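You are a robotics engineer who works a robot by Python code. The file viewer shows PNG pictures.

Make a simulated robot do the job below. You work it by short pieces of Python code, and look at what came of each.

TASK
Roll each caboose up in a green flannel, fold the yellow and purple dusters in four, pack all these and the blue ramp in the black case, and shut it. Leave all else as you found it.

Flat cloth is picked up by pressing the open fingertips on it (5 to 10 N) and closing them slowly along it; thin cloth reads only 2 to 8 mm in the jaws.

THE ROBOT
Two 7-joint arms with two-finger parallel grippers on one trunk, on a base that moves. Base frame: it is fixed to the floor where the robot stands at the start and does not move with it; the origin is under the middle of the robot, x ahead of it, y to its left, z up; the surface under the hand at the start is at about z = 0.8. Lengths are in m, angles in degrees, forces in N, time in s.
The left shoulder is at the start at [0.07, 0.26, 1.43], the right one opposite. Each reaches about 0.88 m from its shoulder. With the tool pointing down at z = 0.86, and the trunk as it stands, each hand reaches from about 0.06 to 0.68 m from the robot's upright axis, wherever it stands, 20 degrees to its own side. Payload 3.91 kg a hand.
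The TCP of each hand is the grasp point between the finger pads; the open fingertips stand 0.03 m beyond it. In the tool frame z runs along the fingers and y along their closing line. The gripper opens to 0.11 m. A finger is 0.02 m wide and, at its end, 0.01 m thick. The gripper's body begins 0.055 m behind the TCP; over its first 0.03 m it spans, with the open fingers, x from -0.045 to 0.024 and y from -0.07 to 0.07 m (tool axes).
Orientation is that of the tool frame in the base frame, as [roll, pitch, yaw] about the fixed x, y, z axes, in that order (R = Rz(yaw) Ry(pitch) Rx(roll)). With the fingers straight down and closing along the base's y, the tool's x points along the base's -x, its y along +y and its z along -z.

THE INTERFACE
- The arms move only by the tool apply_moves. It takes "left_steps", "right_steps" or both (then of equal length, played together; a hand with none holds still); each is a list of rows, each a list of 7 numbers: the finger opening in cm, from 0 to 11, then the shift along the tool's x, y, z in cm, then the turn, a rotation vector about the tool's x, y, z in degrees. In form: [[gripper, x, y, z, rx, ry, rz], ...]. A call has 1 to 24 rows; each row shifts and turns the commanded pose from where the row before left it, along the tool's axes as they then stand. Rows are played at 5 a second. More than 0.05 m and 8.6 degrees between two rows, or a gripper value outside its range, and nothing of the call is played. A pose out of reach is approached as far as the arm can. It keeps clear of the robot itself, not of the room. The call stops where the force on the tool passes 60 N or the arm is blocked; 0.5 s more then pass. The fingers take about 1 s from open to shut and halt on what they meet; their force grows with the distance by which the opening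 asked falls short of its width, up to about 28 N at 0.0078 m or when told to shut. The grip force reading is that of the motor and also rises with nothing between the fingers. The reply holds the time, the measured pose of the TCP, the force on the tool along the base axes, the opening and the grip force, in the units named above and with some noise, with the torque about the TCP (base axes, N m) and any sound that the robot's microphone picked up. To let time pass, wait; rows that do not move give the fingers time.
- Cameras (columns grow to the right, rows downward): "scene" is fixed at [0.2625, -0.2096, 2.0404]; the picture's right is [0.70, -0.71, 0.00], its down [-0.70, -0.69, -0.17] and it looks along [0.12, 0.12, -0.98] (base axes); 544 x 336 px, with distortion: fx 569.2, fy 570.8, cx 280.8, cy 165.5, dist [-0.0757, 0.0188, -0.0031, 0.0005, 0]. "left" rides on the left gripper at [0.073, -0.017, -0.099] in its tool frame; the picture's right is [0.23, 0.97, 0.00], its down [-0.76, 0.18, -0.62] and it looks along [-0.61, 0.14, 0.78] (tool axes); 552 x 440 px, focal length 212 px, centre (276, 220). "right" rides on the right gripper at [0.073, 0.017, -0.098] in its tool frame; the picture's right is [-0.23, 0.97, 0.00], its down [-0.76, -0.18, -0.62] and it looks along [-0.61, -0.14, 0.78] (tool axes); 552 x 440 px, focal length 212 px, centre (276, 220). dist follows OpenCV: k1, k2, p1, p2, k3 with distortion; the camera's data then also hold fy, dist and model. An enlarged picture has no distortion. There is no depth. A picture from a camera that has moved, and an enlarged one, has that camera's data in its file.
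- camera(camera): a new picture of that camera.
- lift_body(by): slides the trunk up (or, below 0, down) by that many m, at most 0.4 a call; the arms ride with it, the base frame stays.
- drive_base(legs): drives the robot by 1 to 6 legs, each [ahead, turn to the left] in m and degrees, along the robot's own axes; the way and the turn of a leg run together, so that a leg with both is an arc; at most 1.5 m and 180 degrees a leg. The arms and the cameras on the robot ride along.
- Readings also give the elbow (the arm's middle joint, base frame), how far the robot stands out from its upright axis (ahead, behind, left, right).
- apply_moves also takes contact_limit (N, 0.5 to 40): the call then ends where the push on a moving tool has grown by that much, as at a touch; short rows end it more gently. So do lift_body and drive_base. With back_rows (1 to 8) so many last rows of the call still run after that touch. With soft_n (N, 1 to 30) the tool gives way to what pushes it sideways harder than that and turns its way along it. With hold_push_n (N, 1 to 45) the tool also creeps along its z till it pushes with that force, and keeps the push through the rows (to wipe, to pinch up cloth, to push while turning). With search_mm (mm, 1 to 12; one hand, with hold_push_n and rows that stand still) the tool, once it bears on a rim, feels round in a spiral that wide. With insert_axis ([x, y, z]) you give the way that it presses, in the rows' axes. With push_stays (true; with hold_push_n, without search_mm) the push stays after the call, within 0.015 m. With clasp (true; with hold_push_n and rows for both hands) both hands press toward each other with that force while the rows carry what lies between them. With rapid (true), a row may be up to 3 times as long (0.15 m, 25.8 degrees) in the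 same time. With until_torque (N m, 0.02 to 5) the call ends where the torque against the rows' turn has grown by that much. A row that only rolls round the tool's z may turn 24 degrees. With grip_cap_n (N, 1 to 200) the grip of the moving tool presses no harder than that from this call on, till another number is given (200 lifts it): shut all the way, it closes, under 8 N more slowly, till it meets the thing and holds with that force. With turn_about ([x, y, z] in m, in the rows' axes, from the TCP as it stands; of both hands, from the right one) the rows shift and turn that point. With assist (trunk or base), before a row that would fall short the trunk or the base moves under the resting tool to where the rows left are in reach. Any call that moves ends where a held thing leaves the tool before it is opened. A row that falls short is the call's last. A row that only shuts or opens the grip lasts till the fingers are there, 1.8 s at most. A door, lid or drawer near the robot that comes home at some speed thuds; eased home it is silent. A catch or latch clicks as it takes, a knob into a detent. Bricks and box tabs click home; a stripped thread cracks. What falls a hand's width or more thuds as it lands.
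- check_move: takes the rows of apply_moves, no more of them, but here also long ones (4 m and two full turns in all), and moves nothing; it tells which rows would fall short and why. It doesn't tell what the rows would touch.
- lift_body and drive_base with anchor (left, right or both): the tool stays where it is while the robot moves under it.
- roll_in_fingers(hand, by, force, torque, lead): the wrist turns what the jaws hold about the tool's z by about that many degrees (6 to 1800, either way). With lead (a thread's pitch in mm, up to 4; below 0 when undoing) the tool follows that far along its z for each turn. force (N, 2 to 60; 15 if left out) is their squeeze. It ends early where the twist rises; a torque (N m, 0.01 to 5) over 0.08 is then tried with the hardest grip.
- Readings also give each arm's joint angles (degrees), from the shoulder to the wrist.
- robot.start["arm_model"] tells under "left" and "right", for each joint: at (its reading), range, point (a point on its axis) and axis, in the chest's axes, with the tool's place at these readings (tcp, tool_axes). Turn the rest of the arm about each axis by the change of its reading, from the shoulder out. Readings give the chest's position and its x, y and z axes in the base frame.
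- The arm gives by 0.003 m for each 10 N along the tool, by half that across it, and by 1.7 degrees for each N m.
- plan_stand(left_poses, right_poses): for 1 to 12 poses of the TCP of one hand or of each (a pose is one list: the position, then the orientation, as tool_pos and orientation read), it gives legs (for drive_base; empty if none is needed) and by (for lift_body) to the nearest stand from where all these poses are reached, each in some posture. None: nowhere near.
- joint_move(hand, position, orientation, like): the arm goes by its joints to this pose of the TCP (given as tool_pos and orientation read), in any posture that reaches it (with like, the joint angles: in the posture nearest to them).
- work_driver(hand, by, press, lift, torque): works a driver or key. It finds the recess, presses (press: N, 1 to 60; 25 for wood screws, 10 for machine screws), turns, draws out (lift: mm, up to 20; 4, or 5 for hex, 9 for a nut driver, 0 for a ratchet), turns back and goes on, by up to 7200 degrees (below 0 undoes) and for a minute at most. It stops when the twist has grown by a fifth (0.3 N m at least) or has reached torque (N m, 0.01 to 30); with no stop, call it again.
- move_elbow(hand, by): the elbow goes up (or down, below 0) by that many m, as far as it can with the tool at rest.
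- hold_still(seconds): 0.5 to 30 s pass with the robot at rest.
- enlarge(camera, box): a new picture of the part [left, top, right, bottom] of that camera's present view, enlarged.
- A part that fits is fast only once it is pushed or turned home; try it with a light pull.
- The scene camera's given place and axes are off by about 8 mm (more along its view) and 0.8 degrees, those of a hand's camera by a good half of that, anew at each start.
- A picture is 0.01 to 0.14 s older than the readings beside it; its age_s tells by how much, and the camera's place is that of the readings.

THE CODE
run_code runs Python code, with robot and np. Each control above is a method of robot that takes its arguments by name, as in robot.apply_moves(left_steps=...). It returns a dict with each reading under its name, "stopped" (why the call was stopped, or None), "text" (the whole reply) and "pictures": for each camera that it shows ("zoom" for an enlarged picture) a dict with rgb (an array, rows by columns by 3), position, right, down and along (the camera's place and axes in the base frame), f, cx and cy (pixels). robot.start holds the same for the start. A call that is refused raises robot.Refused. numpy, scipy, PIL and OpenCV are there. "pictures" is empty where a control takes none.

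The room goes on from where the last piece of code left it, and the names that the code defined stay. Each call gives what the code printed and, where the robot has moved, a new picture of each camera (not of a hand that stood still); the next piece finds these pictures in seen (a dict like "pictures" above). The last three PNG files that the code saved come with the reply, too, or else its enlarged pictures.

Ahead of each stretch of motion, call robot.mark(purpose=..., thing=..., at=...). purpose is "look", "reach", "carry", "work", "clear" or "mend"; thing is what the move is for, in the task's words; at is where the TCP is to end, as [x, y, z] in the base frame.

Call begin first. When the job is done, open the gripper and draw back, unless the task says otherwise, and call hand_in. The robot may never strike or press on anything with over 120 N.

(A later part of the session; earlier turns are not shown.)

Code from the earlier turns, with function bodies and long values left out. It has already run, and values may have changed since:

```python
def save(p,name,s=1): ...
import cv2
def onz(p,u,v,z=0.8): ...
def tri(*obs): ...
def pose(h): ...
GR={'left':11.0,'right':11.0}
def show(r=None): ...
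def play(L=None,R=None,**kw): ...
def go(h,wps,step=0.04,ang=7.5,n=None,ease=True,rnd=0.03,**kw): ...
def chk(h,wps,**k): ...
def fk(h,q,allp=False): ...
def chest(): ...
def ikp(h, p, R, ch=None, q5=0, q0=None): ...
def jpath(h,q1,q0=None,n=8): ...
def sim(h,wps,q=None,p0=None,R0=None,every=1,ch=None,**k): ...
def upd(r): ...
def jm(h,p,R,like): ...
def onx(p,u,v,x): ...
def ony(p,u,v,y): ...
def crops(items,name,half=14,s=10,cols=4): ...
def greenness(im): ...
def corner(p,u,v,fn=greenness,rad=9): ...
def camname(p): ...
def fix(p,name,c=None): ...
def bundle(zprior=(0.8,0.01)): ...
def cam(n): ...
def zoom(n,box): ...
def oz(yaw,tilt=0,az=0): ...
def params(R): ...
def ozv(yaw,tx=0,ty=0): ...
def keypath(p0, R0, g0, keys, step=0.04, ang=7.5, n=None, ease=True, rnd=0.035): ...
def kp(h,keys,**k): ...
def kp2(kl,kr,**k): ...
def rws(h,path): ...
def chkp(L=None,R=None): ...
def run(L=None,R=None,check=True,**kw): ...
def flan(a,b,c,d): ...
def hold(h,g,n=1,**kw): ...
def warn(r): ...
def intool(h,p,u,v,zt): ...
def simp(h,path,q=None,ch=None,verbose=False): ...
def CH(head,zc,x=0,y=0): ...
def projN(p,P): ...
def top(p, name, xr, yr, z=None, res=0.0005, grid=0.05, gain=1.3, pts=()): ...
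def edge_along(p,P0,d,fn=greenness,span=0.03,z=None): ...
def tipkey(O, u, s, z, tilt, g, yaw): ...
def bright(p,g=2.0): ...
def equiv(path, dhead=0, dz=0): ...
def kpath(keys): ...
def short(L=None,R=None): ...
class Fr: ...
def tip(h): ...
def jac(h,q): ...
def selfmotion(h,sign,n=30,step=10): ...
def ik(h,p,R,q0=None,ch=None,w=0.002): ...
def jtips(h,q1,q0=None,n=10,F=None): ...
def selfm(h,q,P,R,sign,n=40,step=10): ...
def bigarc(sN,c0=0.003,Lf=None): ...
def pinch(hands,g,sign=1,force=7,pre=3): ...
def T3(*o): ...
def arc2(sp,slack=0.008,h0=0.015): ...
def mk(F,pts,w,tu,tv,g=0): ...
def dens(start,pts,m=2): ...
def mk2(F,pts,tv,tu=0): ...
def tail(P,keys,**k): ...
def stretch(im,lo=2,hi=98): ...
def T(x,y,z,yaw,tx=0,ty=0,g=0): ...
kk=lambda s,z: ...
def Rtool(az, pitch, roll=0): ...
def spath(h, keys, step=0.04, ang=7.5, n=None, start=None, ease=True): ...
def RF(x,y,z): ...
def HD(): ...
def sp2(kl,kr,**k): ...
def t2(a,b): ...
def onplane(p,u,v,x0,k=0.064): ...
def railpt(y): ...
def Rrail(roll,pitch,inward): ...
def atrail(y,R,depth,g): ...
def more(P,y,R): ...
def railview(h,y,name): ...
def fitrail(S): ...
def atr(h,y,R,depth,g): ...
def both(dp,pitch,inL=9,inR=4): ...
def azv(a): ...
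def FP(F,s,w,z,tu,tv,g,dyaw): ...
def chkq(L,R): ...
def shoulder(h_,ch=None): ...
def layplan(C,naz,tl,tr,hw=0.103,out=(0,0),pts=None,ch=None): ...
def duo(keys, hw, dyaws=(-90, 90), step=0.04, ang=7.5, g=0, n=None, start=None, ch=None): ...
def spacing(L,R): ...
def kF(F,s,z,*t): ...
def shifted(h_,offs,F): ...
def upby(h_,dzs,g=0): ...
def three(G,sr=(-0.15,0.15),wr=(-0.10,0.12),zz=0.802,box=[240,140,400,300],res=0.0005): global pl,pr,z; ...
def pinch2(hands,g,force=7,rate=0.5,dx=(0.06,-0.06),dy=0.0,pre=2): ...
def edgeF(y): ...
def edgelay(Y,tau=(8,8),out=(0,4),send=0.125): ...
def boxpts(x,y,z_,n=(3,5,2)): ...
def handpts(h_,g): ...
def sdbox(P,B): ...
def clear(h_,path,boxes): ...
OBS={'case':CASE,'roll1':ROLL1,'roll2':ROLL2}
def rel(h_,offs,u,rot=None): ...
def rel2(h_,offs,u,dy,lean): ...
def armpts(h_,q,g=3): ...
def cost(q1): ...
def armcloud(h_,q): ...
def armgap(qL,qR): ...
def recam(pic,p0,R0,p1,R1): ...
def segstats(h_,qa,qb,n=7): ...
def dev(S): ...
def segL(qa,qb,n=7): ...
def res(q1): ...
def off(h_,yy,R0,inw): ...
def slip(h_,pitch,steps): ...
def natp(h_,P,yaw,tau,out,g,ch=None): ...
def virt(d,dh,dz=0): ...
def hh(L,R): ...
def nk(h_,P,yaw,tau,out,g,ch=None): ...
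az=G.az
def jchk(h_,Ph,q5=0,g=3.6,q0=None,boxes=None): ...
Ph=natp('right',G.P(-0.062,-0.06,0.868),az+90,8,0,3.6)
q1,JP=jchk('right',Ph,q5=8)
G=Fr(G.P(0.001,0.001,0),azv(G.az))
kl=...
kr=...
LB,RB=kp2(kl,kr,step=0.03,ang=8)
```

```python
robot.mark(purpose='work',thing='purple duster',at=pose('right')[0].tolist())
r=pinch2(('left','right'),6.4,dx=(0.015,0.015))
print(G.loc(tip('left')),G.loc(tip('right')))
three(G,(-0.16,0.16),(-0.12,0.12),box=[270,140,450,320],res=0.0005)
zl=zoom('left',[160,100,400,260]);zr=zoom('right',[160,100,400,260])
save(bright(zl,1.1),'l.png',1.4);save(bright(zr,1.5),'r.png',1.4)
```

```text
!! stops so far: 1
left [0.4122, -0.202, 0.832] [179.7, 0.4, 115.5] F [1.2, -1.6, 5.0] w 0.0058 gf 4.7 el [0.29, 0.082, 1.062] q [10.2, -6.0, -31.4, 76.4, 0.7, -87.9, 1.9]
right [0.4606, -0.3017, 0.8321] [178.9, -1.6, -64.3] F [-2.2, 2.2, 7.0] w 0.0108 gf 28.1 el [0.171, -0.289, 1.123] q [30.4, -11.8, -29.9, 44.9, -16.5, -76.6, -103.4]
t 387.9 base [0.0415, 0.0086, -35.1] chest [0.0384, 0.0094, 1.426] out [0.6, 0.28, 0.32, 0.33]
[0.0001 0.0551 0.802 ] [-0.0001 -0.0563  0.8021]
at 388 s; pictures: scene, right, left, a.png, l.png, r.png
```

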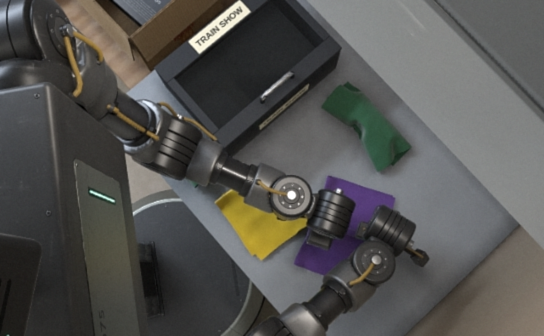

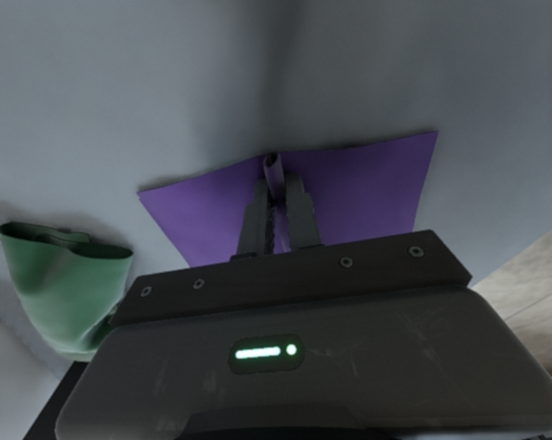

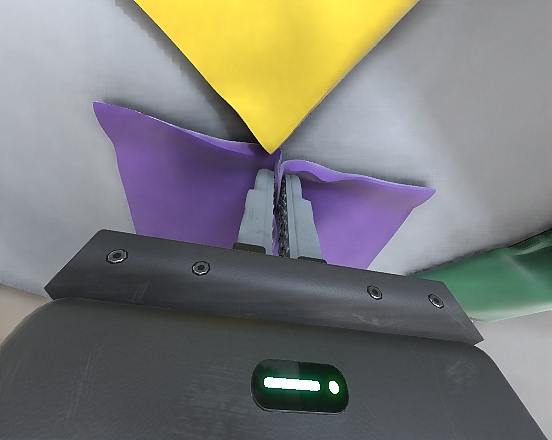

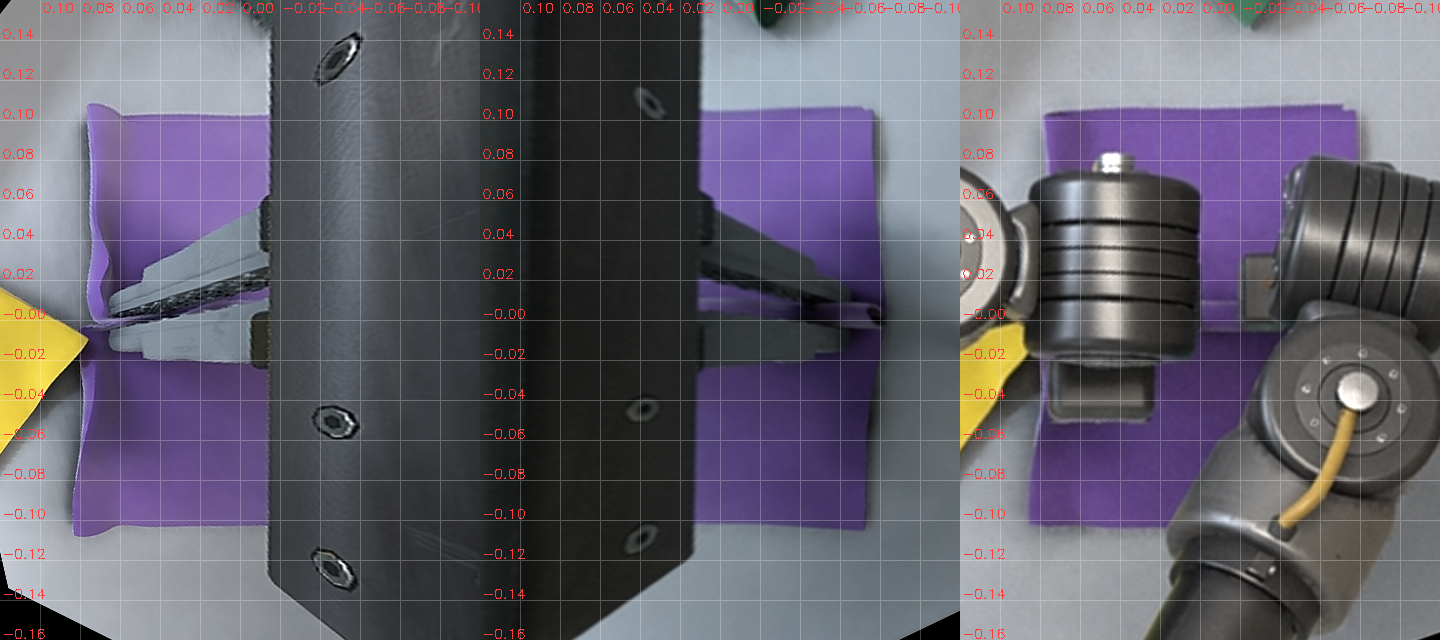

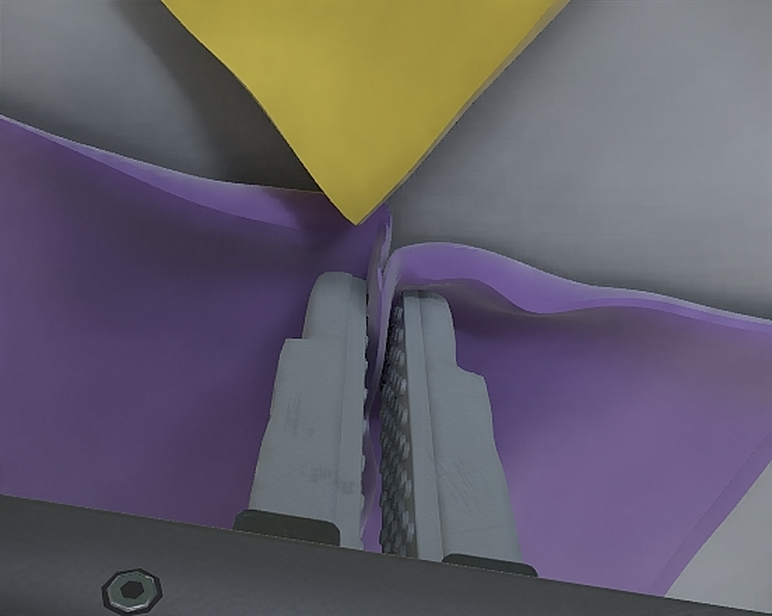

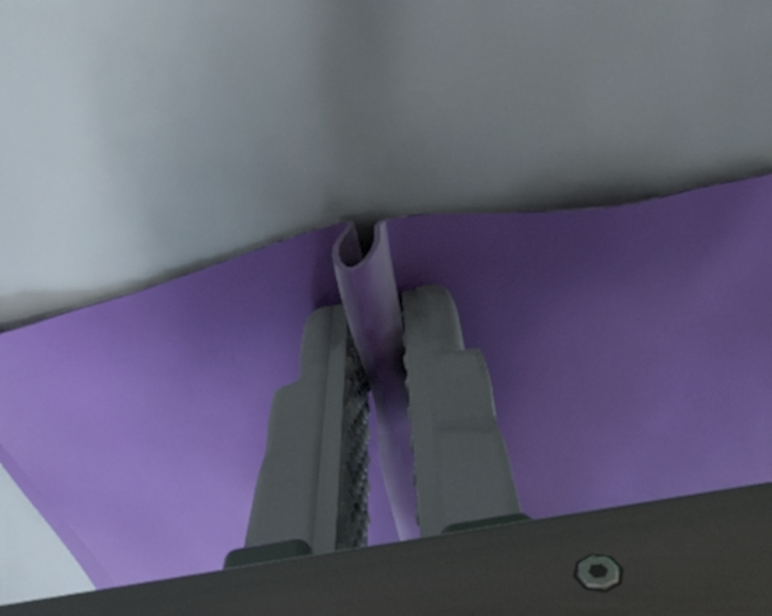

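```python
w_=azv(G.az+90)
seq=[(0,0.002),(0,0.003),(-0.006,0.005),(-0.013,0.010),(-0.017,0.024),(-0.018,0.042),(-0.018,0.055)]
def sq(h_):
    p,R=pose(h_);return [(p+dw*w_+[0,0,dz],R,0) for dw,dz in seq]
L=sq('left');R=sq('right');simp('left',L);simp('right',R);t=chkq(L,R);print(t)
if t.startswith('every'):
    robot.mark(purpose='work',thing='purple duster',at=R[-1][0].tolist())
    r=run(L,R)
    three(G,(-0.16,0.16),(-0.14,0.12),box=[270,140,450,320],res=0.0005)
    zl=zoom('left',[120,60,440,260]);zr=zoom('right',[120,80,440,260])
    save(bright(zl,1.1),'l.png',1.4);save(bright(zr,1.5),'r.png',1.4)
```

```text
left 7 rows; err 0.0 elbow [0.29 0.07 1.06] [0.3  0.08 1.07] j5pt y -0.15 j5 1.0 1.0 j6 -97.0 end q [ 12.  -7. -31.  83.   1. -97.   2.]
right 7 rows; err 0.0 elbow [ 0.17 -0.29  1.12] [ 0.17 -0.29  1.13] j5pt y -0.33 j5 -20.0 -17.0 j6 -88.0 end q [  30.  -11.  -24.   56.  -20.  -88. -104.]
every row is in reach
left 7 rows; err 0.0 elbow [0.29 0.07 1.06] [0.3  0.08 1.07] j5pt y -0.15 j5 1.0 1.0 j6 -97.0 end q [ 12.  -7. -31.  83.   1. -97.   2.]
right 7 rows; err 0.0 elbow [ 0.17 -0.29  1.12] [ 0.17 -0.29  1.13] j5pt y -0.33 j5 -20.0 -17.0 j6 -88.0 end q [  30.  -11.  -24.   56.  -20.  -88. -104.]
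check: every row is in reach
  !! stops so far: 1
left [0.4211, -0.2166, 0.8844] [179.7, 0.2, 115.5] F [1.9, -1.9, -0.3] w 0.0055 gf 4.3 el [0.297, 0.069, 1.067] q [12.2, -7.0, -31.0, 83.1, 0.6, -97.0, 1.8]
right [0.4677, -0.3187, 0.8848] [178.7, -1.5, -64.3] F [-0.9, 2.2, 0.4] w 0.0108 gf 28.0 el [0.166, -0.293, 1.12] q [29.7, -11.3, -24.4, 56.0, -21.5, -87.6, -102.8]
t 389.8 base [0.0415, 0.0086, -35.1] chest [0.0397, 0.0086, 1.4259] out [0.62, 0.28, 0.32, 0.33]
at 390 s; pictures: scene, right, left, a.png, l.png, r.png
```

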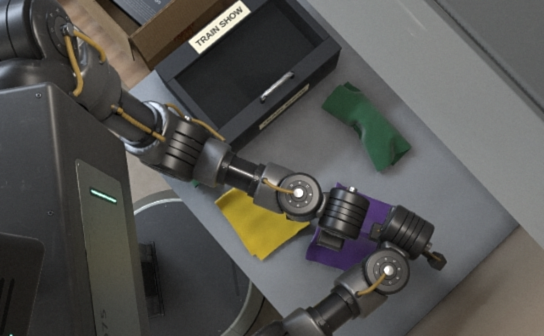

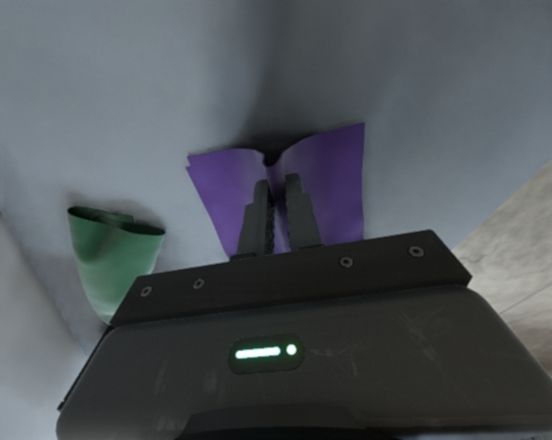

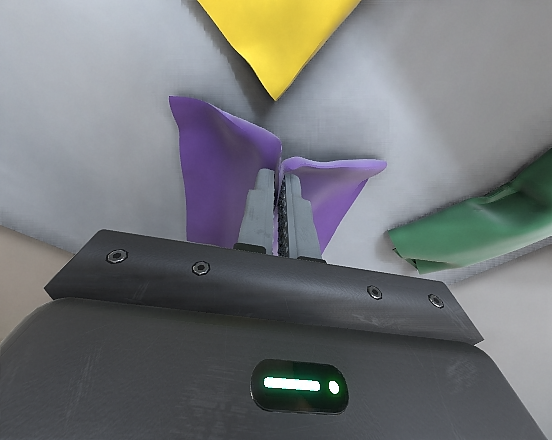

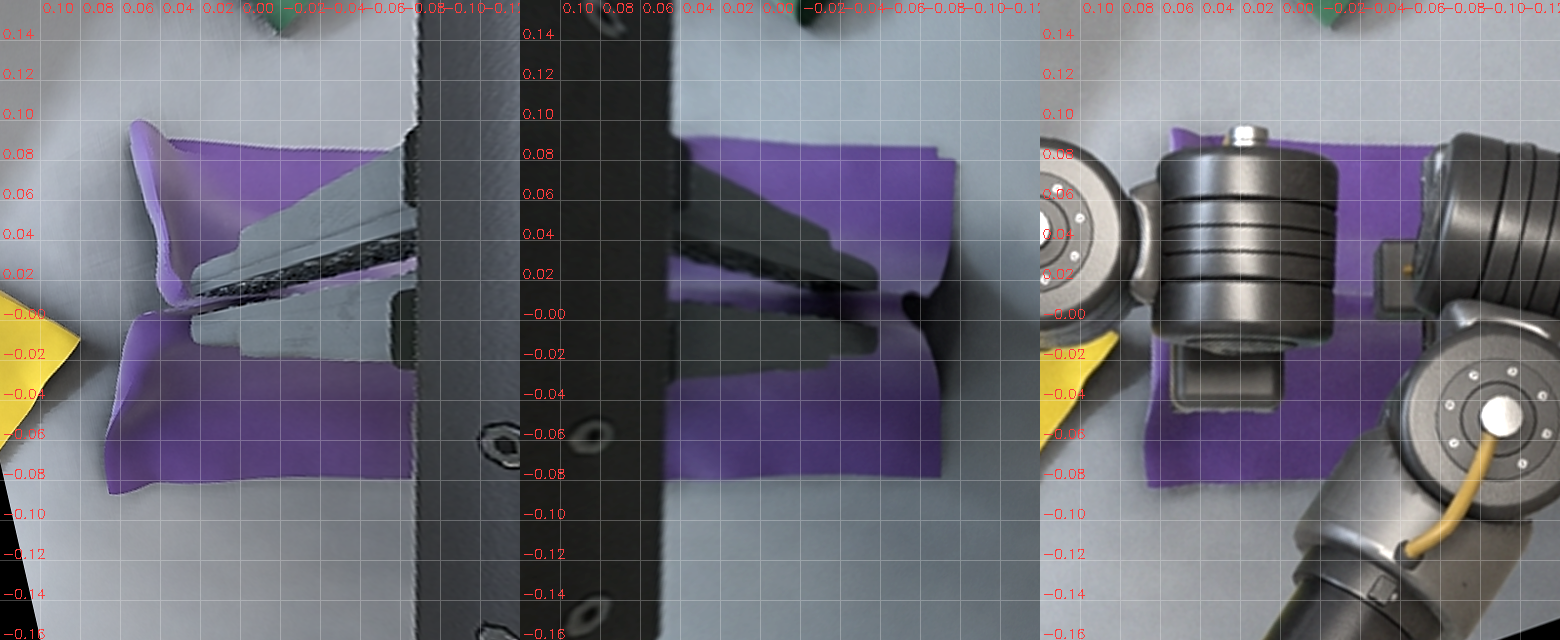

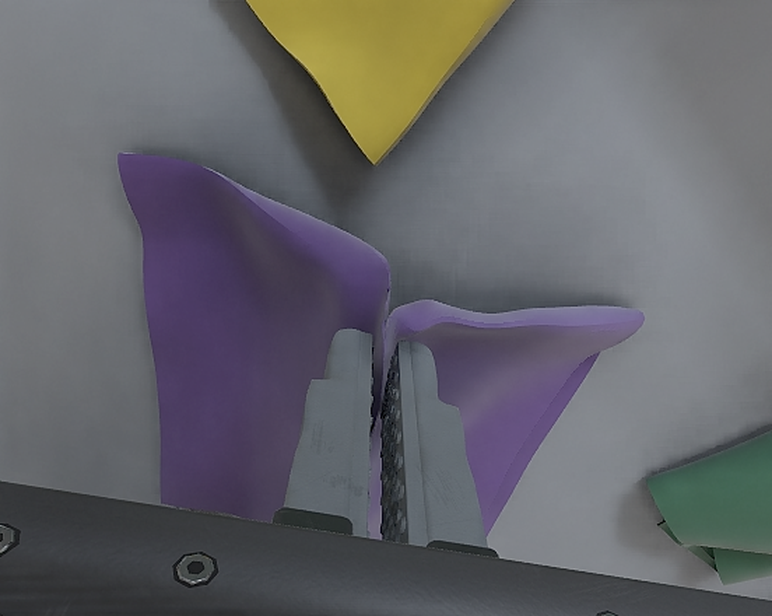

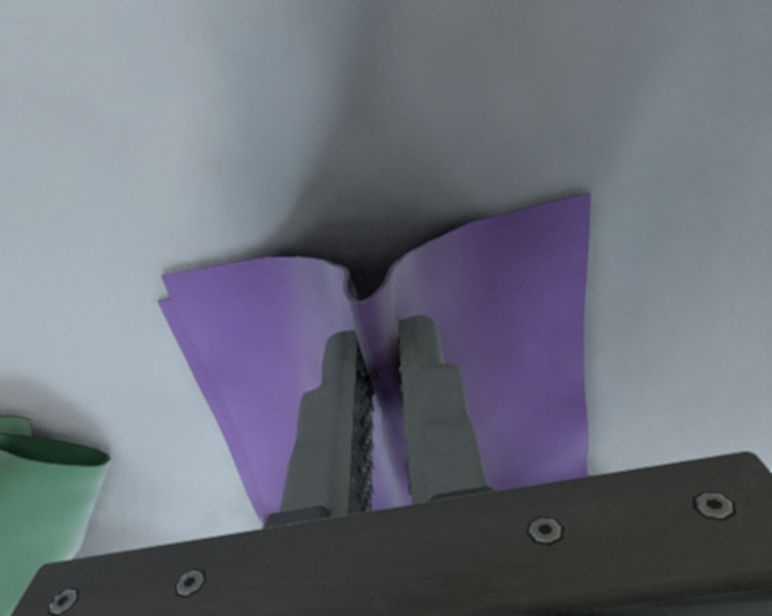

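```python
print(r['text'][:1500])
zl=zoom('left',[235,130,335,230]);zr=zoom('right',[225,130,325,230])
save(np.hstack([cv2.resize(bright(zl,1.1),(700,700),interpolation=cv2.INTER_CUBIC),cv2.resize(bright(zr,1.9),(700,700),interpolation=cv2.INTER_CUBIC)]),'a.png')
print(GR)
```

```text
clock: 389.8
left_tool_pos: [0.4211, -0.2166, 0.8844]
left_orientation: [179.7, 0.2, 115.5]
left_contact_force: [1.9, -1.9, -0.3]
left_moment: [-0.11, 0.09, 0.0]
left_width: 0.0055
left_gripper_force: 4.3
left_joint angles: [12.2, -7.0, -31.0, 83.1, 0.6, -97.0, 1.8]
left_elbow: [0.297, 0.069, 1.067]
right_tool_pos: [0.4677, -0.3187, 0.8848]
right_orientation: [178.7, -1.5, -64.3]
right_contact_force: [-0.9, 2.2, 0.4]
right_moment: [0.06, 0.06, -0.01]
right_width: 0.0108
right_gripper_force: 28.0
right_joint angles: [29.7, -11.3, -24.4, 56.0, -21.5, -87.6, -102.8]
right_elbow: [0.166, -0.293, 1.12]
left joints allow a turn about the tool's z of: [40.0, -100.0]
right joints allow a turn about the tool's z of: [10.0, -170.0]
trunk travel left (down, up): [-0.936, 0.004]
robot x, y, heading: [0.0415, 0.0086, -35.1]
stands out: [0.62, 0.28, 0.32, 0.33]
chest position: [0.0397, 0.0086, 1.4259]
chest axes: [[0.8171, -0.5765, 0.0], [0.5765, 0.8171, 0.0], [0.0, 0.0, 1.0]]
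stops so far: 1
{'left': 0.0, 'right': 0.0}
at 390 s; pictures: a.png
```

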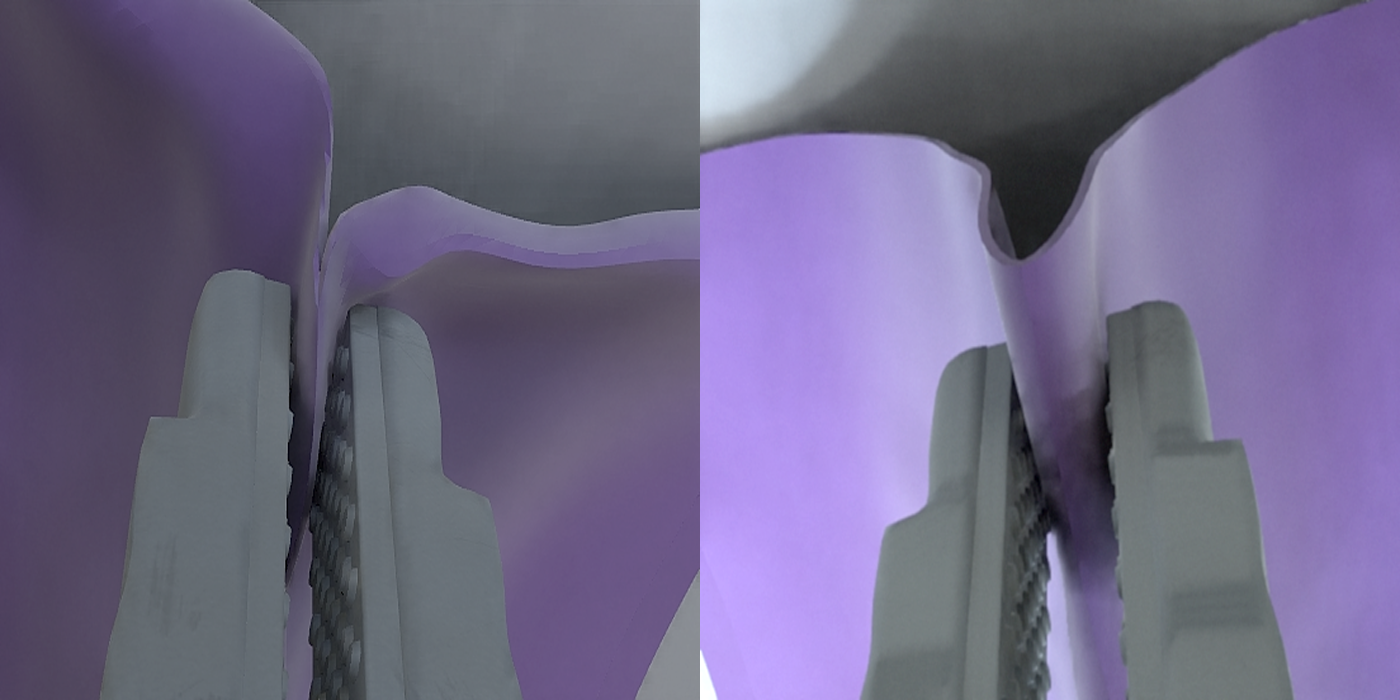

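```python
hw2=np.linalg.norm(tip('left')-tip('right'))/2;c0=(tip('left')+tip('right'))/2;print(hw2,c0)
def tiltinfo(h_,P,naz):
    n=azv(naz);w=azv(naz+90);zz=P[1][:,2];x=P[1][:,0]
    return round(float(np.degrees(np.arctan2(zz@n,-zz[2]))),1),round(float(np.degrees(np.arcsin(zz@w))),1)
for cx,cy,naz,oL,oR in((0.535,-0.345,-28,15,5),(0.535,-0.345,-28,22,10),(0.545,-0.335,-22,22,5),(0.53,-0.35,-34,14,14)):
    Y=Fr(np.array([cx,cy,0.]),azv(naz))
    k1=[(c0[0]+0.008,c0[1]-0.006,0.90,20,10,10,0,3),(c0[0]+0.04,c0[1]-0.04,0.935,(20+naz)/2,30,30,oL/2,oR/2+1),kF(Y,0,0.935,50,50,oL,oR)]
    k2=[kF(Y,-0.02,0.905,50,50,oL,oR),kF(Y,-0.065,0.88,48,48,oL,oR),kF(Y,-0.10,0.85,44,44,oL,oR),kF(Y,-0.125,0.82,36,36,oL*.8,oR*.8)]
    L,R=duo(k1,hw2,step=0.026,ang=6);L2,R2=duo(k2,hw2,step=0.02,ang=6,start=(L[-1][:2],R[-1][:2]))
    print('----',cx,cy,naz,tiltinfo('left',L[-1],naz),tiltinfo('right',R[-1],naz),len(L),len(L2))
    simp('left',L+L2);simp('right',R+R2);clear('left',L+L2,OBS);clear('right',R+R2,OBS);print(hh(L+L2,R+R2).min());print(chkq(L+L2,R+R2))
```

```text
0.0564661496808303 [ 0.4444 -0.2682  0.8546]
---- 0.535 -0.345 -28 (51.6, -9.3) (50.0, 5.6) 15 10
left 25 rows; err 0.0 elbow [0.29 0.08 1.06] [0.5  0.14 1.16] j5pt y -0.14 j5 -8.0 34.0 j6 -97.0 end q [ 30.  16. -90.  85.  16. -62.  -9.]
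right 25 rows; err 0.0 elbow [-0.03 -0.32  1.05] [ 0.15 -0.28  1.11] j5pt y -0.33 j5 -22.0 14.0 j6 -90.0 end q [  2.   5. -36.  87.  10. -51. -71.]
left {'case': (0.118, 25), 'roll1': (0.078, 19), 'roll2': (0.152, 25), 'yellow': (0.033, 25), 'wall': 0.181, 'minz': 0.8137}
right {'case': (0.282, 1), 'roll1': (0.128, 1), 'roll2': (0.289, 25), 'yellow': (0.09, 25), 'wall': 0.035, 'minz': 0.8144}
0.015
every row is in reach
---- 0.535 -0.345 -28 (54.5, -3.9) (51.0, 1.3) 15 10
left 25 rows; err 0.0 elbow [0.29 0.05 1.06] [0.52 0.13 1.19] j5pt y -0.14 j5 -7.0 29.0 j6 -97.0 end q [  39.   13. -105.   83.   14.  -69.    7.]
right 25 rows; err 0.0 elbow [-0.02 -0.35  1.05] [ 0.15 -0.29  1.11] j5pt y -0.33 j5 -22.0 27.0 j6 -90.0 end q [  7.   9. -49.  86.  19. -53. -65.]
left {'case': (0.123, 25), 'roll1': (0.078, 19), 'roll2': (0.15, 25), 'yellow': (0.029, 25), 'wall': 0.174, 'minz': 0.814}
right {'case': (0.282, 1), 'roll1': (0.128, 1), 'roll2': (0.282, 25), 'yellow': (0.084, 25), 'wall': 0.046, 'minz': 0.8149}
0.015
every row is in reach
---- 0.545 -0.335 -22 (54.2, -7.9) (50.2, 1.8) 15 10
left 25 rows; err 0.0 elbow [0.29 0.06 1.06] [0.52 0.13 1.19] j5pt y -0.14 j5 -6.0 30.0 j6 -97.0 end q [  38.   13. -105.   83.   15.  -69.   11.]
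right 25 rows; err 0.0 elbow [-0.02 -0.32  1.05] [ 0.15 -0.29  1.11] j5pt y -0.33 j5 -22.0 14.0 j6 -90.0 end q [  4.   6. -37.  86.   9. -51. -74.]
left {'case': (0.123, 25), 'roll1': (0.071, 18), 'roll2': (0.145, 25), 'yellow': (0.029, 25), 'wall': 0.189, 'minz': 0.8135}
right {'case': (0.282, 1), 'roll1': (0.127, 1), 'roll2': (0.296, 25), 'yellow': (0.096, 25), 'wall': 0.04, 'minz': 0.8149}
0.014
every row is in reach
---- 0.53 -0.35 -34 (51.7, -5.7) (51.9, 2.3) 16 10
left 26 rows; err 0.0 elbow [0.29 0.08 1.06] [0.5  0.14 1.15] j5pt y -0.14 j5 -9.0 32.0 j6 -97.0 end q [ 29.  17. -88.  85.  14. -61. -14.]
right 26 rows; err 0.0 elbow [-0.02 -0.37  1.06] [ 0.15 -0.29  1.11] j5pt y -0.33 j5 -22.0 38.0 j6 -90.0 end q [ 10.  11. -58.  86.  27. -55. -57.]
left {'case': (0.115, 26), 'roll1': (0.078, 20), 'roll2': (0.16, 26), 'yellow': (0.034, 26), 'wall': 0.171, 'minz': 0.8141}
right {'case': (0.269, 26), 'roll1': (0.127, 1), 'roll2': (0.265, 26), 'yellow': (0.07, 26), 'wall': 0.054, 'minz': 0.8146}
0.015
every row is in reach
at 390 s; pictures: scene
```

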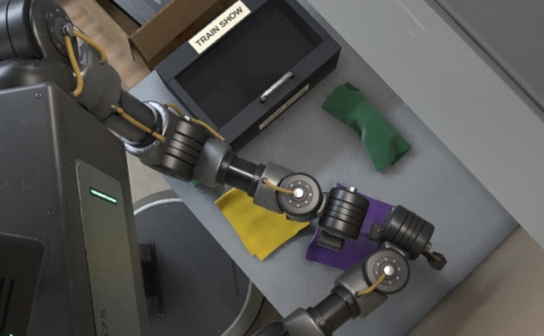

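```python
cx,cy,naz,oL,oR=0.535,-0.343,-29,15,8
Y=Fr(np.array([cx,cy,0.]),azv(naz))
k1=[(c0[0]+0.008,c0[1]-0.006,0.90,20,10,10,0,4),(c0[0]+0.04,c0[1]-0.04,0.935,(20+naz)/2,30,30,oL/2,6),kF(Y,0,0.935,52,52,oL,oR)]
L,R=duo(k1,hw2,step=0.026,ang=6);clear('right',R,OBS)
robot.mark(purpose='work',thing='purple duster',at=R[-1][0].tolist())
r=run(L[:8],R[:8])
if r['right_elbow'][1]>-0.345 and r['right_joint angles'][4]>-35:
    r=play(L=rws('left',L[8:]),R=rws('right',R[8:]));show(r)
else: print('halted halfway')
zl=zoom('left',[100,60,440,270]);zr=zoom('right',[100,60,440,270])
save(bright(zl,1.1),'l.png',1.4);save(bright(zr,1.5),'r.png',1.4)
```

```text
right {'case': (0.281, 1), 'roll1': (0.127, 1), 'roll2': (0.349, 1), 'yellow': (0.157, 1), 'wall': 0.044, 'minz': 0.8674}
left 8 rows; err 0.0 elbow [0.29 0.08 1.06] [0.35 0.13 1.06] j5pt y -0.14 j5 -8.0 -0.0 j6 -97.0 end q [ 14.   6. -40. 101.  -8. -84.  -9.]
right 8 rows; err 0.0 elbow [ 0.08 -0.32  1.08] [ 0.15 -0.29  1.11] j5pt y -0.33 j5 -21.0 -6.0 j6 -90.0 end q [ 20.   1. -35.  89.  -6. -80. -81.]
check: every row is in reach
  !! stops so far: 1
left [0.4697, -0.2355, 0.9591] [160.1, 19.4, 83.3] F [0.6, -1.4, -0.2] w 0.0036 gf 28.1 el [0.35, 0.128, 1.064] q [13.9, 5.5, -39.4, 100.9, -8.8, -83.3, -8.4]
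right [0.4656, -0.3524, 0.9606] [-154.4, -9.8, -94.8] F [0.1, 1.8, 0.8] w 0.0108 gf 27.4 el [0.08, -0.326, 1.08] q [20.4, 1.2, -35.0, 89.3, -7.6, -80.4, -79.0]
t 392.3 base [0.0415, 0.0086, -35.1] chest [0.0397, 0.0082, 1.426] out [0.59, 0.28, 0.34, 0.33]
  !! stops so far: 1
left [0.5438, -0.2781, 0.9531] [126.2, 5.2, 53.3] F [-1.2, -2.3, 0.4] w 0.0034 gf 28.4 el [0.514, 0.095, 1.17] q [47.1, 17.4, -99.5, 86.9, 24.4, -64.6, -10.5]
right [0.4866, -0.3827, 0.953] [-127.1, 2.8, -115.7] F [1.6, 2.5, 0.2] w 0.0108 gf 28.0 el [0.041, -0.344, 1.072] q [17.6, 7.6, -47.2, 86.4, 20.4, -48.1, -66.7]
t 394.6 base [0.0415, 0.0086, -35.1] chest [0.04, 0.0089, 1.4263] out [0.62, 0.28, 0.42, 0.36]
at 395 s; pictures: scene, right, left, l.png, r.png
```

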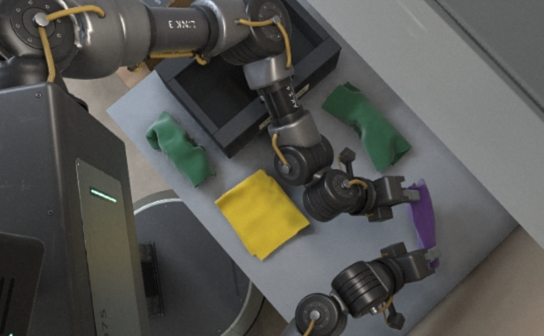

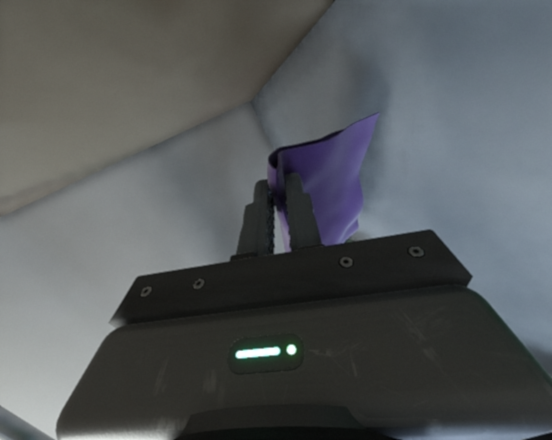

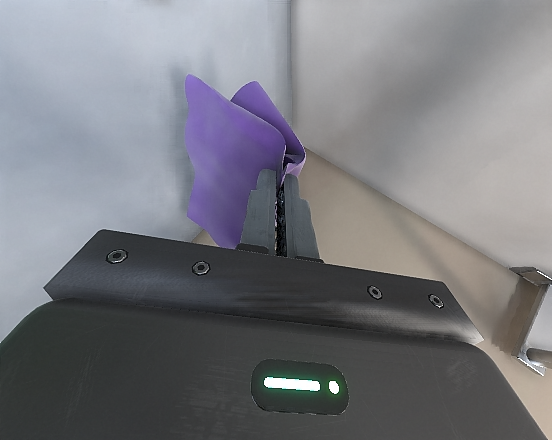

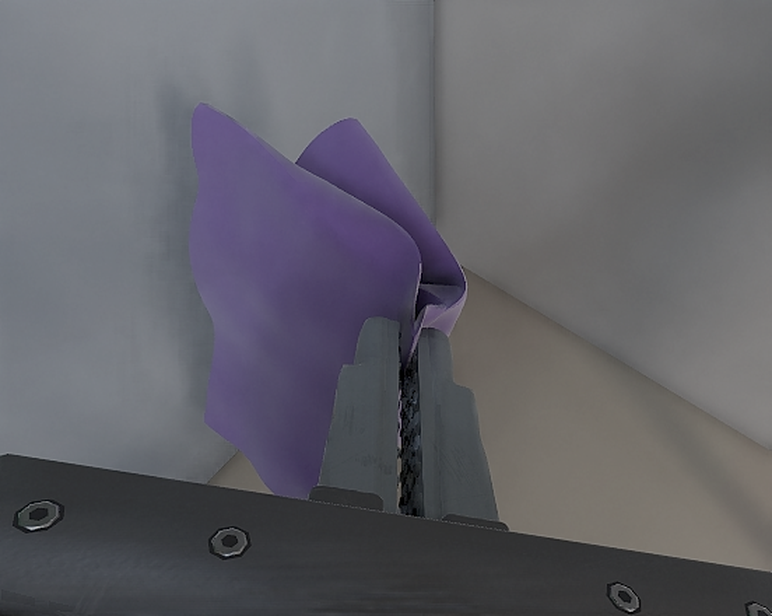

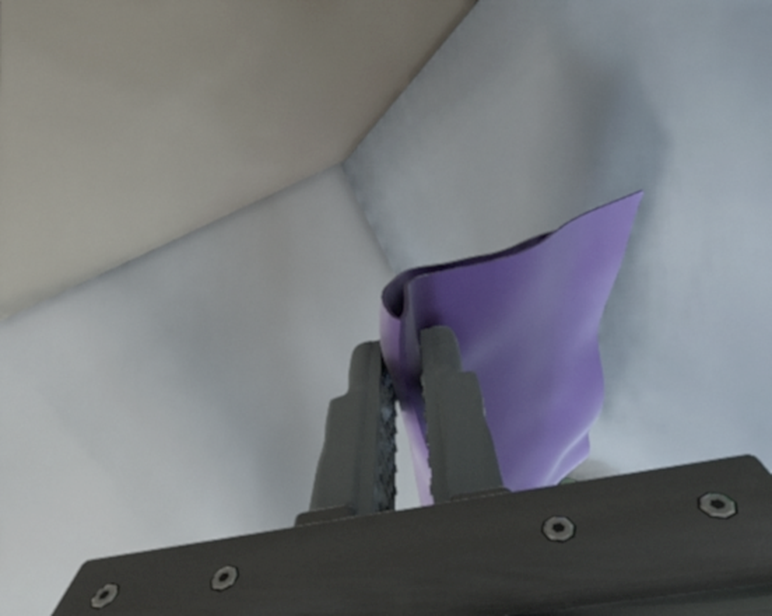

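```python
for nm,a,b in(('left corner',(200,102),(590,440)),('right corner',(205,425),(643,191))):
    X=tri((zl,a[0]/1.4,a[1]/1.4),(zr,b[0]/1.4,b[1]/1.4));print(nm,X,Y.loc(X[0]))
print(Y.loc(tip('left')),Y.loc(tip('right')))
for nm,p,u,v in(('L upper corner',zl,353,119),('L lower corner',zl,200,102),('L mid',zl,192,260),('R lower',zr,643,191),('R mid',zr,603,390)):
    print(nm,[Y.loc(onz(p,u/1.4,v/1.4,zz)).round(3).tolist() for zz in(0.825,0.835)])
z=zoom('scene',[380,160,470,280]);save(bright(z,1.3),'s.png',1.3)
```

```text
left corner (array([ 0.5883, -0.2768,  0.819 ]), [0.0011, 0.0011]) [0.0145 0.0838 0.819 ]
right corner (array([ 0.4979, -0.3989,  0.8263]), [0.003, 0.003]) [-0.0054 -0.0669  0.8263]
[0.     0.0562 0.9355] [ 0.0008 -0.0559  0.9349]
L upper corner [[0.092, 0.074, 0.825], [0.08, 0.079, 0.835]]
L lower corner [[0.012, 0.086, 0.825], [0.005, 0.089, 0.835]]
L mid [[0.002, 0.03, 0.825], [-0.004, 0.037, 0.835]]
R lower [[-0.008, -0.067, 0.825], [-0.014, -0.071, 0.835]]
R mid [[0.003, 0.034, 0.825], [-0.004, 0.024, 0.835]]
at 396 s; pictures: s.png
```

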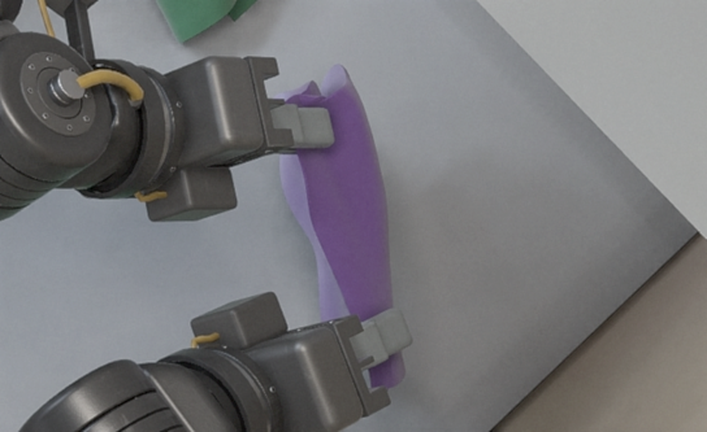

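```python
k2=[kF(Y,-0.018,0.911,52,52,oL,oR),kF(Y,-0.062,0.887,50,50,oL,oR),kF(Y,-0.10,0.853,46,46,oL,oR),kF(Y,-0.122,0.819,37,37,oL*.8,oR*.8)]
L2,R2=duo(k2,hw2,step=0.016,ang=6)
clear('left',L2,OBS);clear('right',R2,OBS)
robot.mark(purpose='work',thing='purple duster',at=R2[-1][0].tolist())
r=run(L2,R2)
three(Y,(-0.19,0.04),(-0.12,0.12),0.805,box=[320,160,460,300],res=0.0005)
zl=zoom('left',[160,60,440,270]);zr=zoom('right',[140,60,420,270])
save(bright(zl,1.1),'l.png',1.4);save(bright(zr,1.5),'r.png',1.4)
```

```text
left {'case': (0.115, 11), 'roll1': (0.078, 4), 'roll2': (0.152, 12), 'yellow': (0.03, 12), 'wall': 0.186, 'minz': 0.8126}
right {'case': (0.288, 12), 'roll1': (0.181, 4), 'roll2': (0.281, 12), 'yellow': (0.082, 12), 'wall': 0.046, 'minz': 0.8134}
left 12 rows; err 0.0 elbow [0.46 0.09 1.11] [0.51 0.13 1.17] j5pt y -0.1 j5 15.0 37.0 j6 -64.0 end q [ 33.  17. -95.  85.  15. -61.  -4.]
right 12 rows; err 0.0 elbow [-0.03 -0.34  1.05] [ 0.04 -0.31  1.07] j5pt y -0.31 j5 15.0 24.0 j6 -51.0 end q [  6.  10. -47.  86.  15. -51. -63.]
check: every row is in reach
  !! stops so far: 1
left [0.4421, -0.2219, 0.843] [141.7, 8.1, 54.6] F [-1.2, -3.0, 0.8] w 0.0034 gf 28.1 el [0.458, 0.128, 1.115] q [33.5, 16.6, -95.6, 84.8, 15.3, -61.4, -4.0]
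right [0.3826, -0.3264, 0.8434] [-142.7, 3.9, -116.1] F [2.1, 3.2, 0.4] w 0.0106 gf 27.7 el [-0.027, -0.315, 1.054] q [6.3, 10.0, -47.6, 86.6, 15.7, -51.3, -62.4]
t 399.0 base [0.0415, 0.0086, -35.1] chest [0.0397, 0.0083, 1.4262] out [0.5, 0.28, 0.41, 0.38]
at 399 s; pictures: scene, right, left, a.png, l.png, r.png
```

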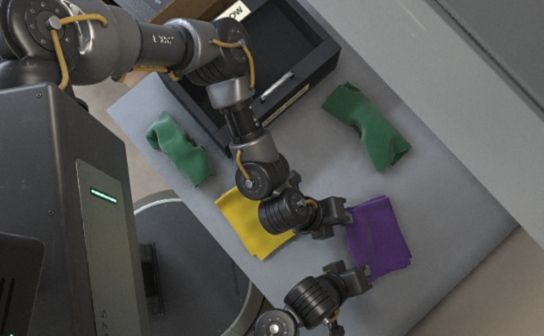

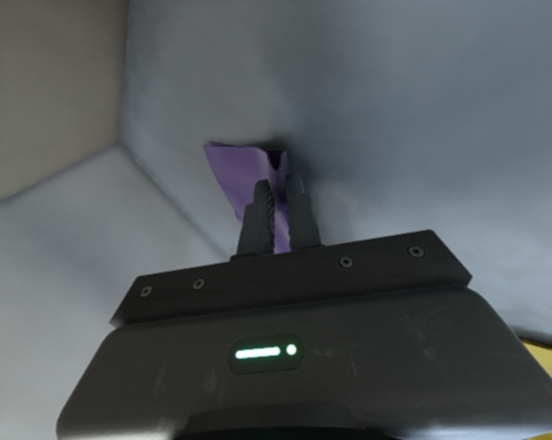

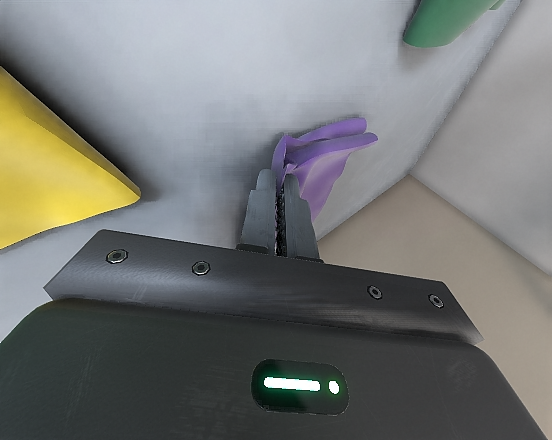

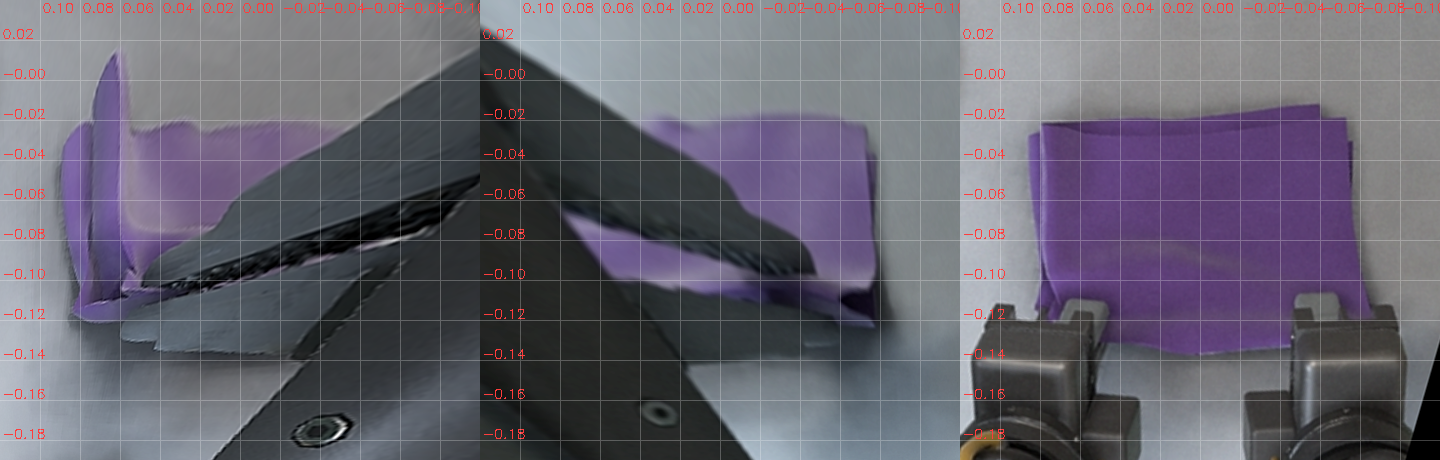

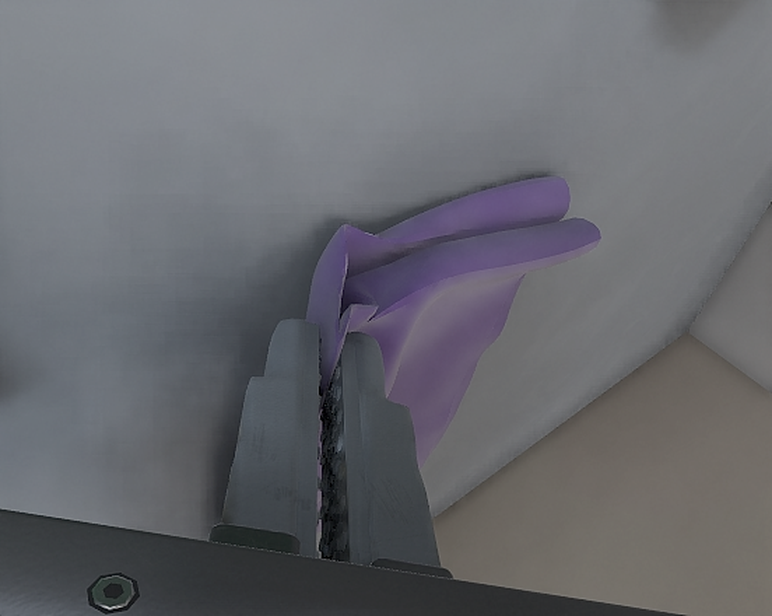

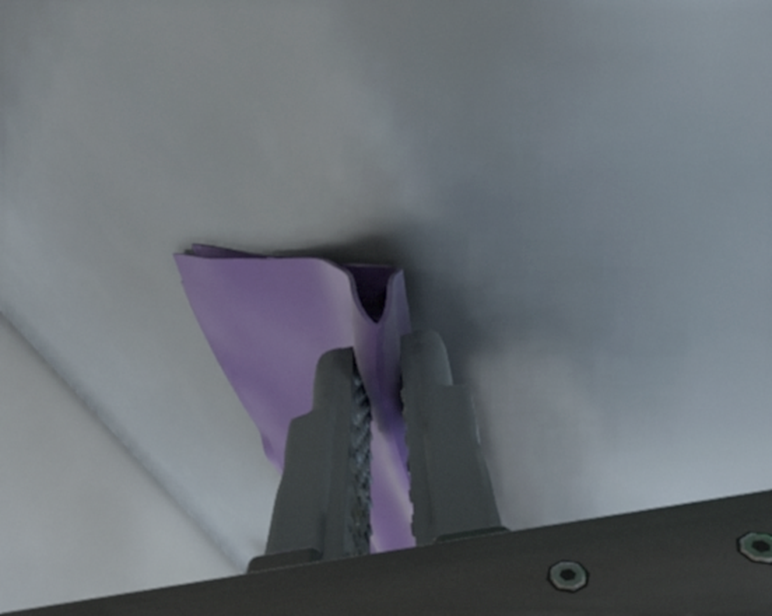

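```python
u_=azv(Y.az)
o=[(0,-0.001,1.9,3),(-0.001,-0.002,2.0,6),(-0.008,0.001,2.0,8),(-0.02,0.012,2.0,9),(-0.036,0.035,2.4,9),(-0.05,0.065,2.8,9),(-0.056,0.085,3.0,9)]
LA=rel2('left',o,u_,0,0);RA=rel2('right',o,u_,0,0)
for h_,P in(('left',LA),('right',RA)):
    clear(h_,P,OBS);simp(h_,P);print([ float((a+handpts(h_,g)@R_.T)[:,2].min().round(4)) for a,R_,g in P],np.round(params(P[-1][1])))
print(chkq(LA,RA))
```

```text
left {'case': (0.113, 5), 'roll1': (0.103, 1), 'roll2': (0.158, 1), 'yellow': (0.035, 1), 'wall': 0.221, 'minz': 0.8066}
left 7 rows; err 0.0 elbow [0.42 0.13 1.09] [0.45 0.17 1.11] j5pt y -0.07 j5 -12.0 7.0 j6 -80.0 end q [ 22.  19. -69. 108. -12. -80.  -2.]
[0.8072, 0.8066, 0.8101, 0.8214, 0.8434, 0.8724, 0.892] [-122.   20.  -23.]
right {'case': (0.28, 6), 'roll1': (0.19, 2), 'roll2': (0.277, 5), 'yellow': (0.085, 1), 'wall': 0.085, 'minz': 0.8075}
right 7 rows; err 0.0 elbow [-0.05 -0.33  1.05] [-0.02 -0.31  1.06] j5pt y -0.29 j5 6.0 13.0 j6 -78.0 end q [  5.  14. -48. 110.  13. -78. -59.]
[0.808, 0.8075, 0.811, 0.8223, 0.8444, 0.8734, 0.8929] [62. 27. -9.]
every row is in reach
at 399 s; pictures: scene
```

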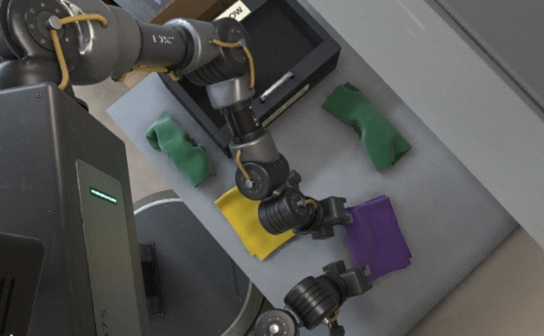

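```python
robot.mark(purpose='clear',thing='purple duster',at=RA[-1][0].tolist())
r=run(LA,RA)
three(Y,(-0.19,0.04),(-0.12,0.12),0.805,box=[320,160,460,300],res=0.0005)
zl=zoom('left',[180,60,440,270]);zr=zoom('right',[140,60,400,270])
save(bright(zl,1.1),'l.png',1.4);save(bright(zr,1.5),'r.png',1.4)
```

```text
left 7 rows; err 0.0 elbow [0.42 0.13 1.09] [0.45 0.17 1.11] j5pt y -0.07 j5 -12.0 7.0 j6 -80.0 end q [ 22.  19. -69. 108. -12. -80.  -2.]
right 7 rows; err 0.0 elbow [-0.05 -0.33  1.05] [-0.02 -0.31  1.06] j5pt y -0.29 j5 6.0 13.0 j6 -78.0 end q [  5.  14. -48. 110.  13. -78. -59.]
check: every row is in reach
  !! stops so far: 1
left [0.396, -0.1971, 0.9299] [150.9, 9.0, 56.2] F [0.6, 0.3, 0.2] w 0.0312 gf 0.1 el [0.4229, 0.172, 1.09] q [22.2, 18.9, -69.2, 107.6, -12.6, -80.5, -1.5]
right [0.3376, -0.3021, 0.9306] [-151.7, 4.1, -116.8] F [0.0, 0.0, 0.5] w 0.0283 gf 0.0 el [-0.049, -0.336, 1.058] q [5.5, 14.5, -48.5, 109.9, 12.7, -78.6, -58.8]
t 400.9 base [0.0415, 0.0086, -35.1] chest [0.0401, 0.0084, 1.4262] out [0.46, 0.28, 0.42, 0.4]
at 401 s; pictures: scene, right, left, a.png, l.png, r.png
```

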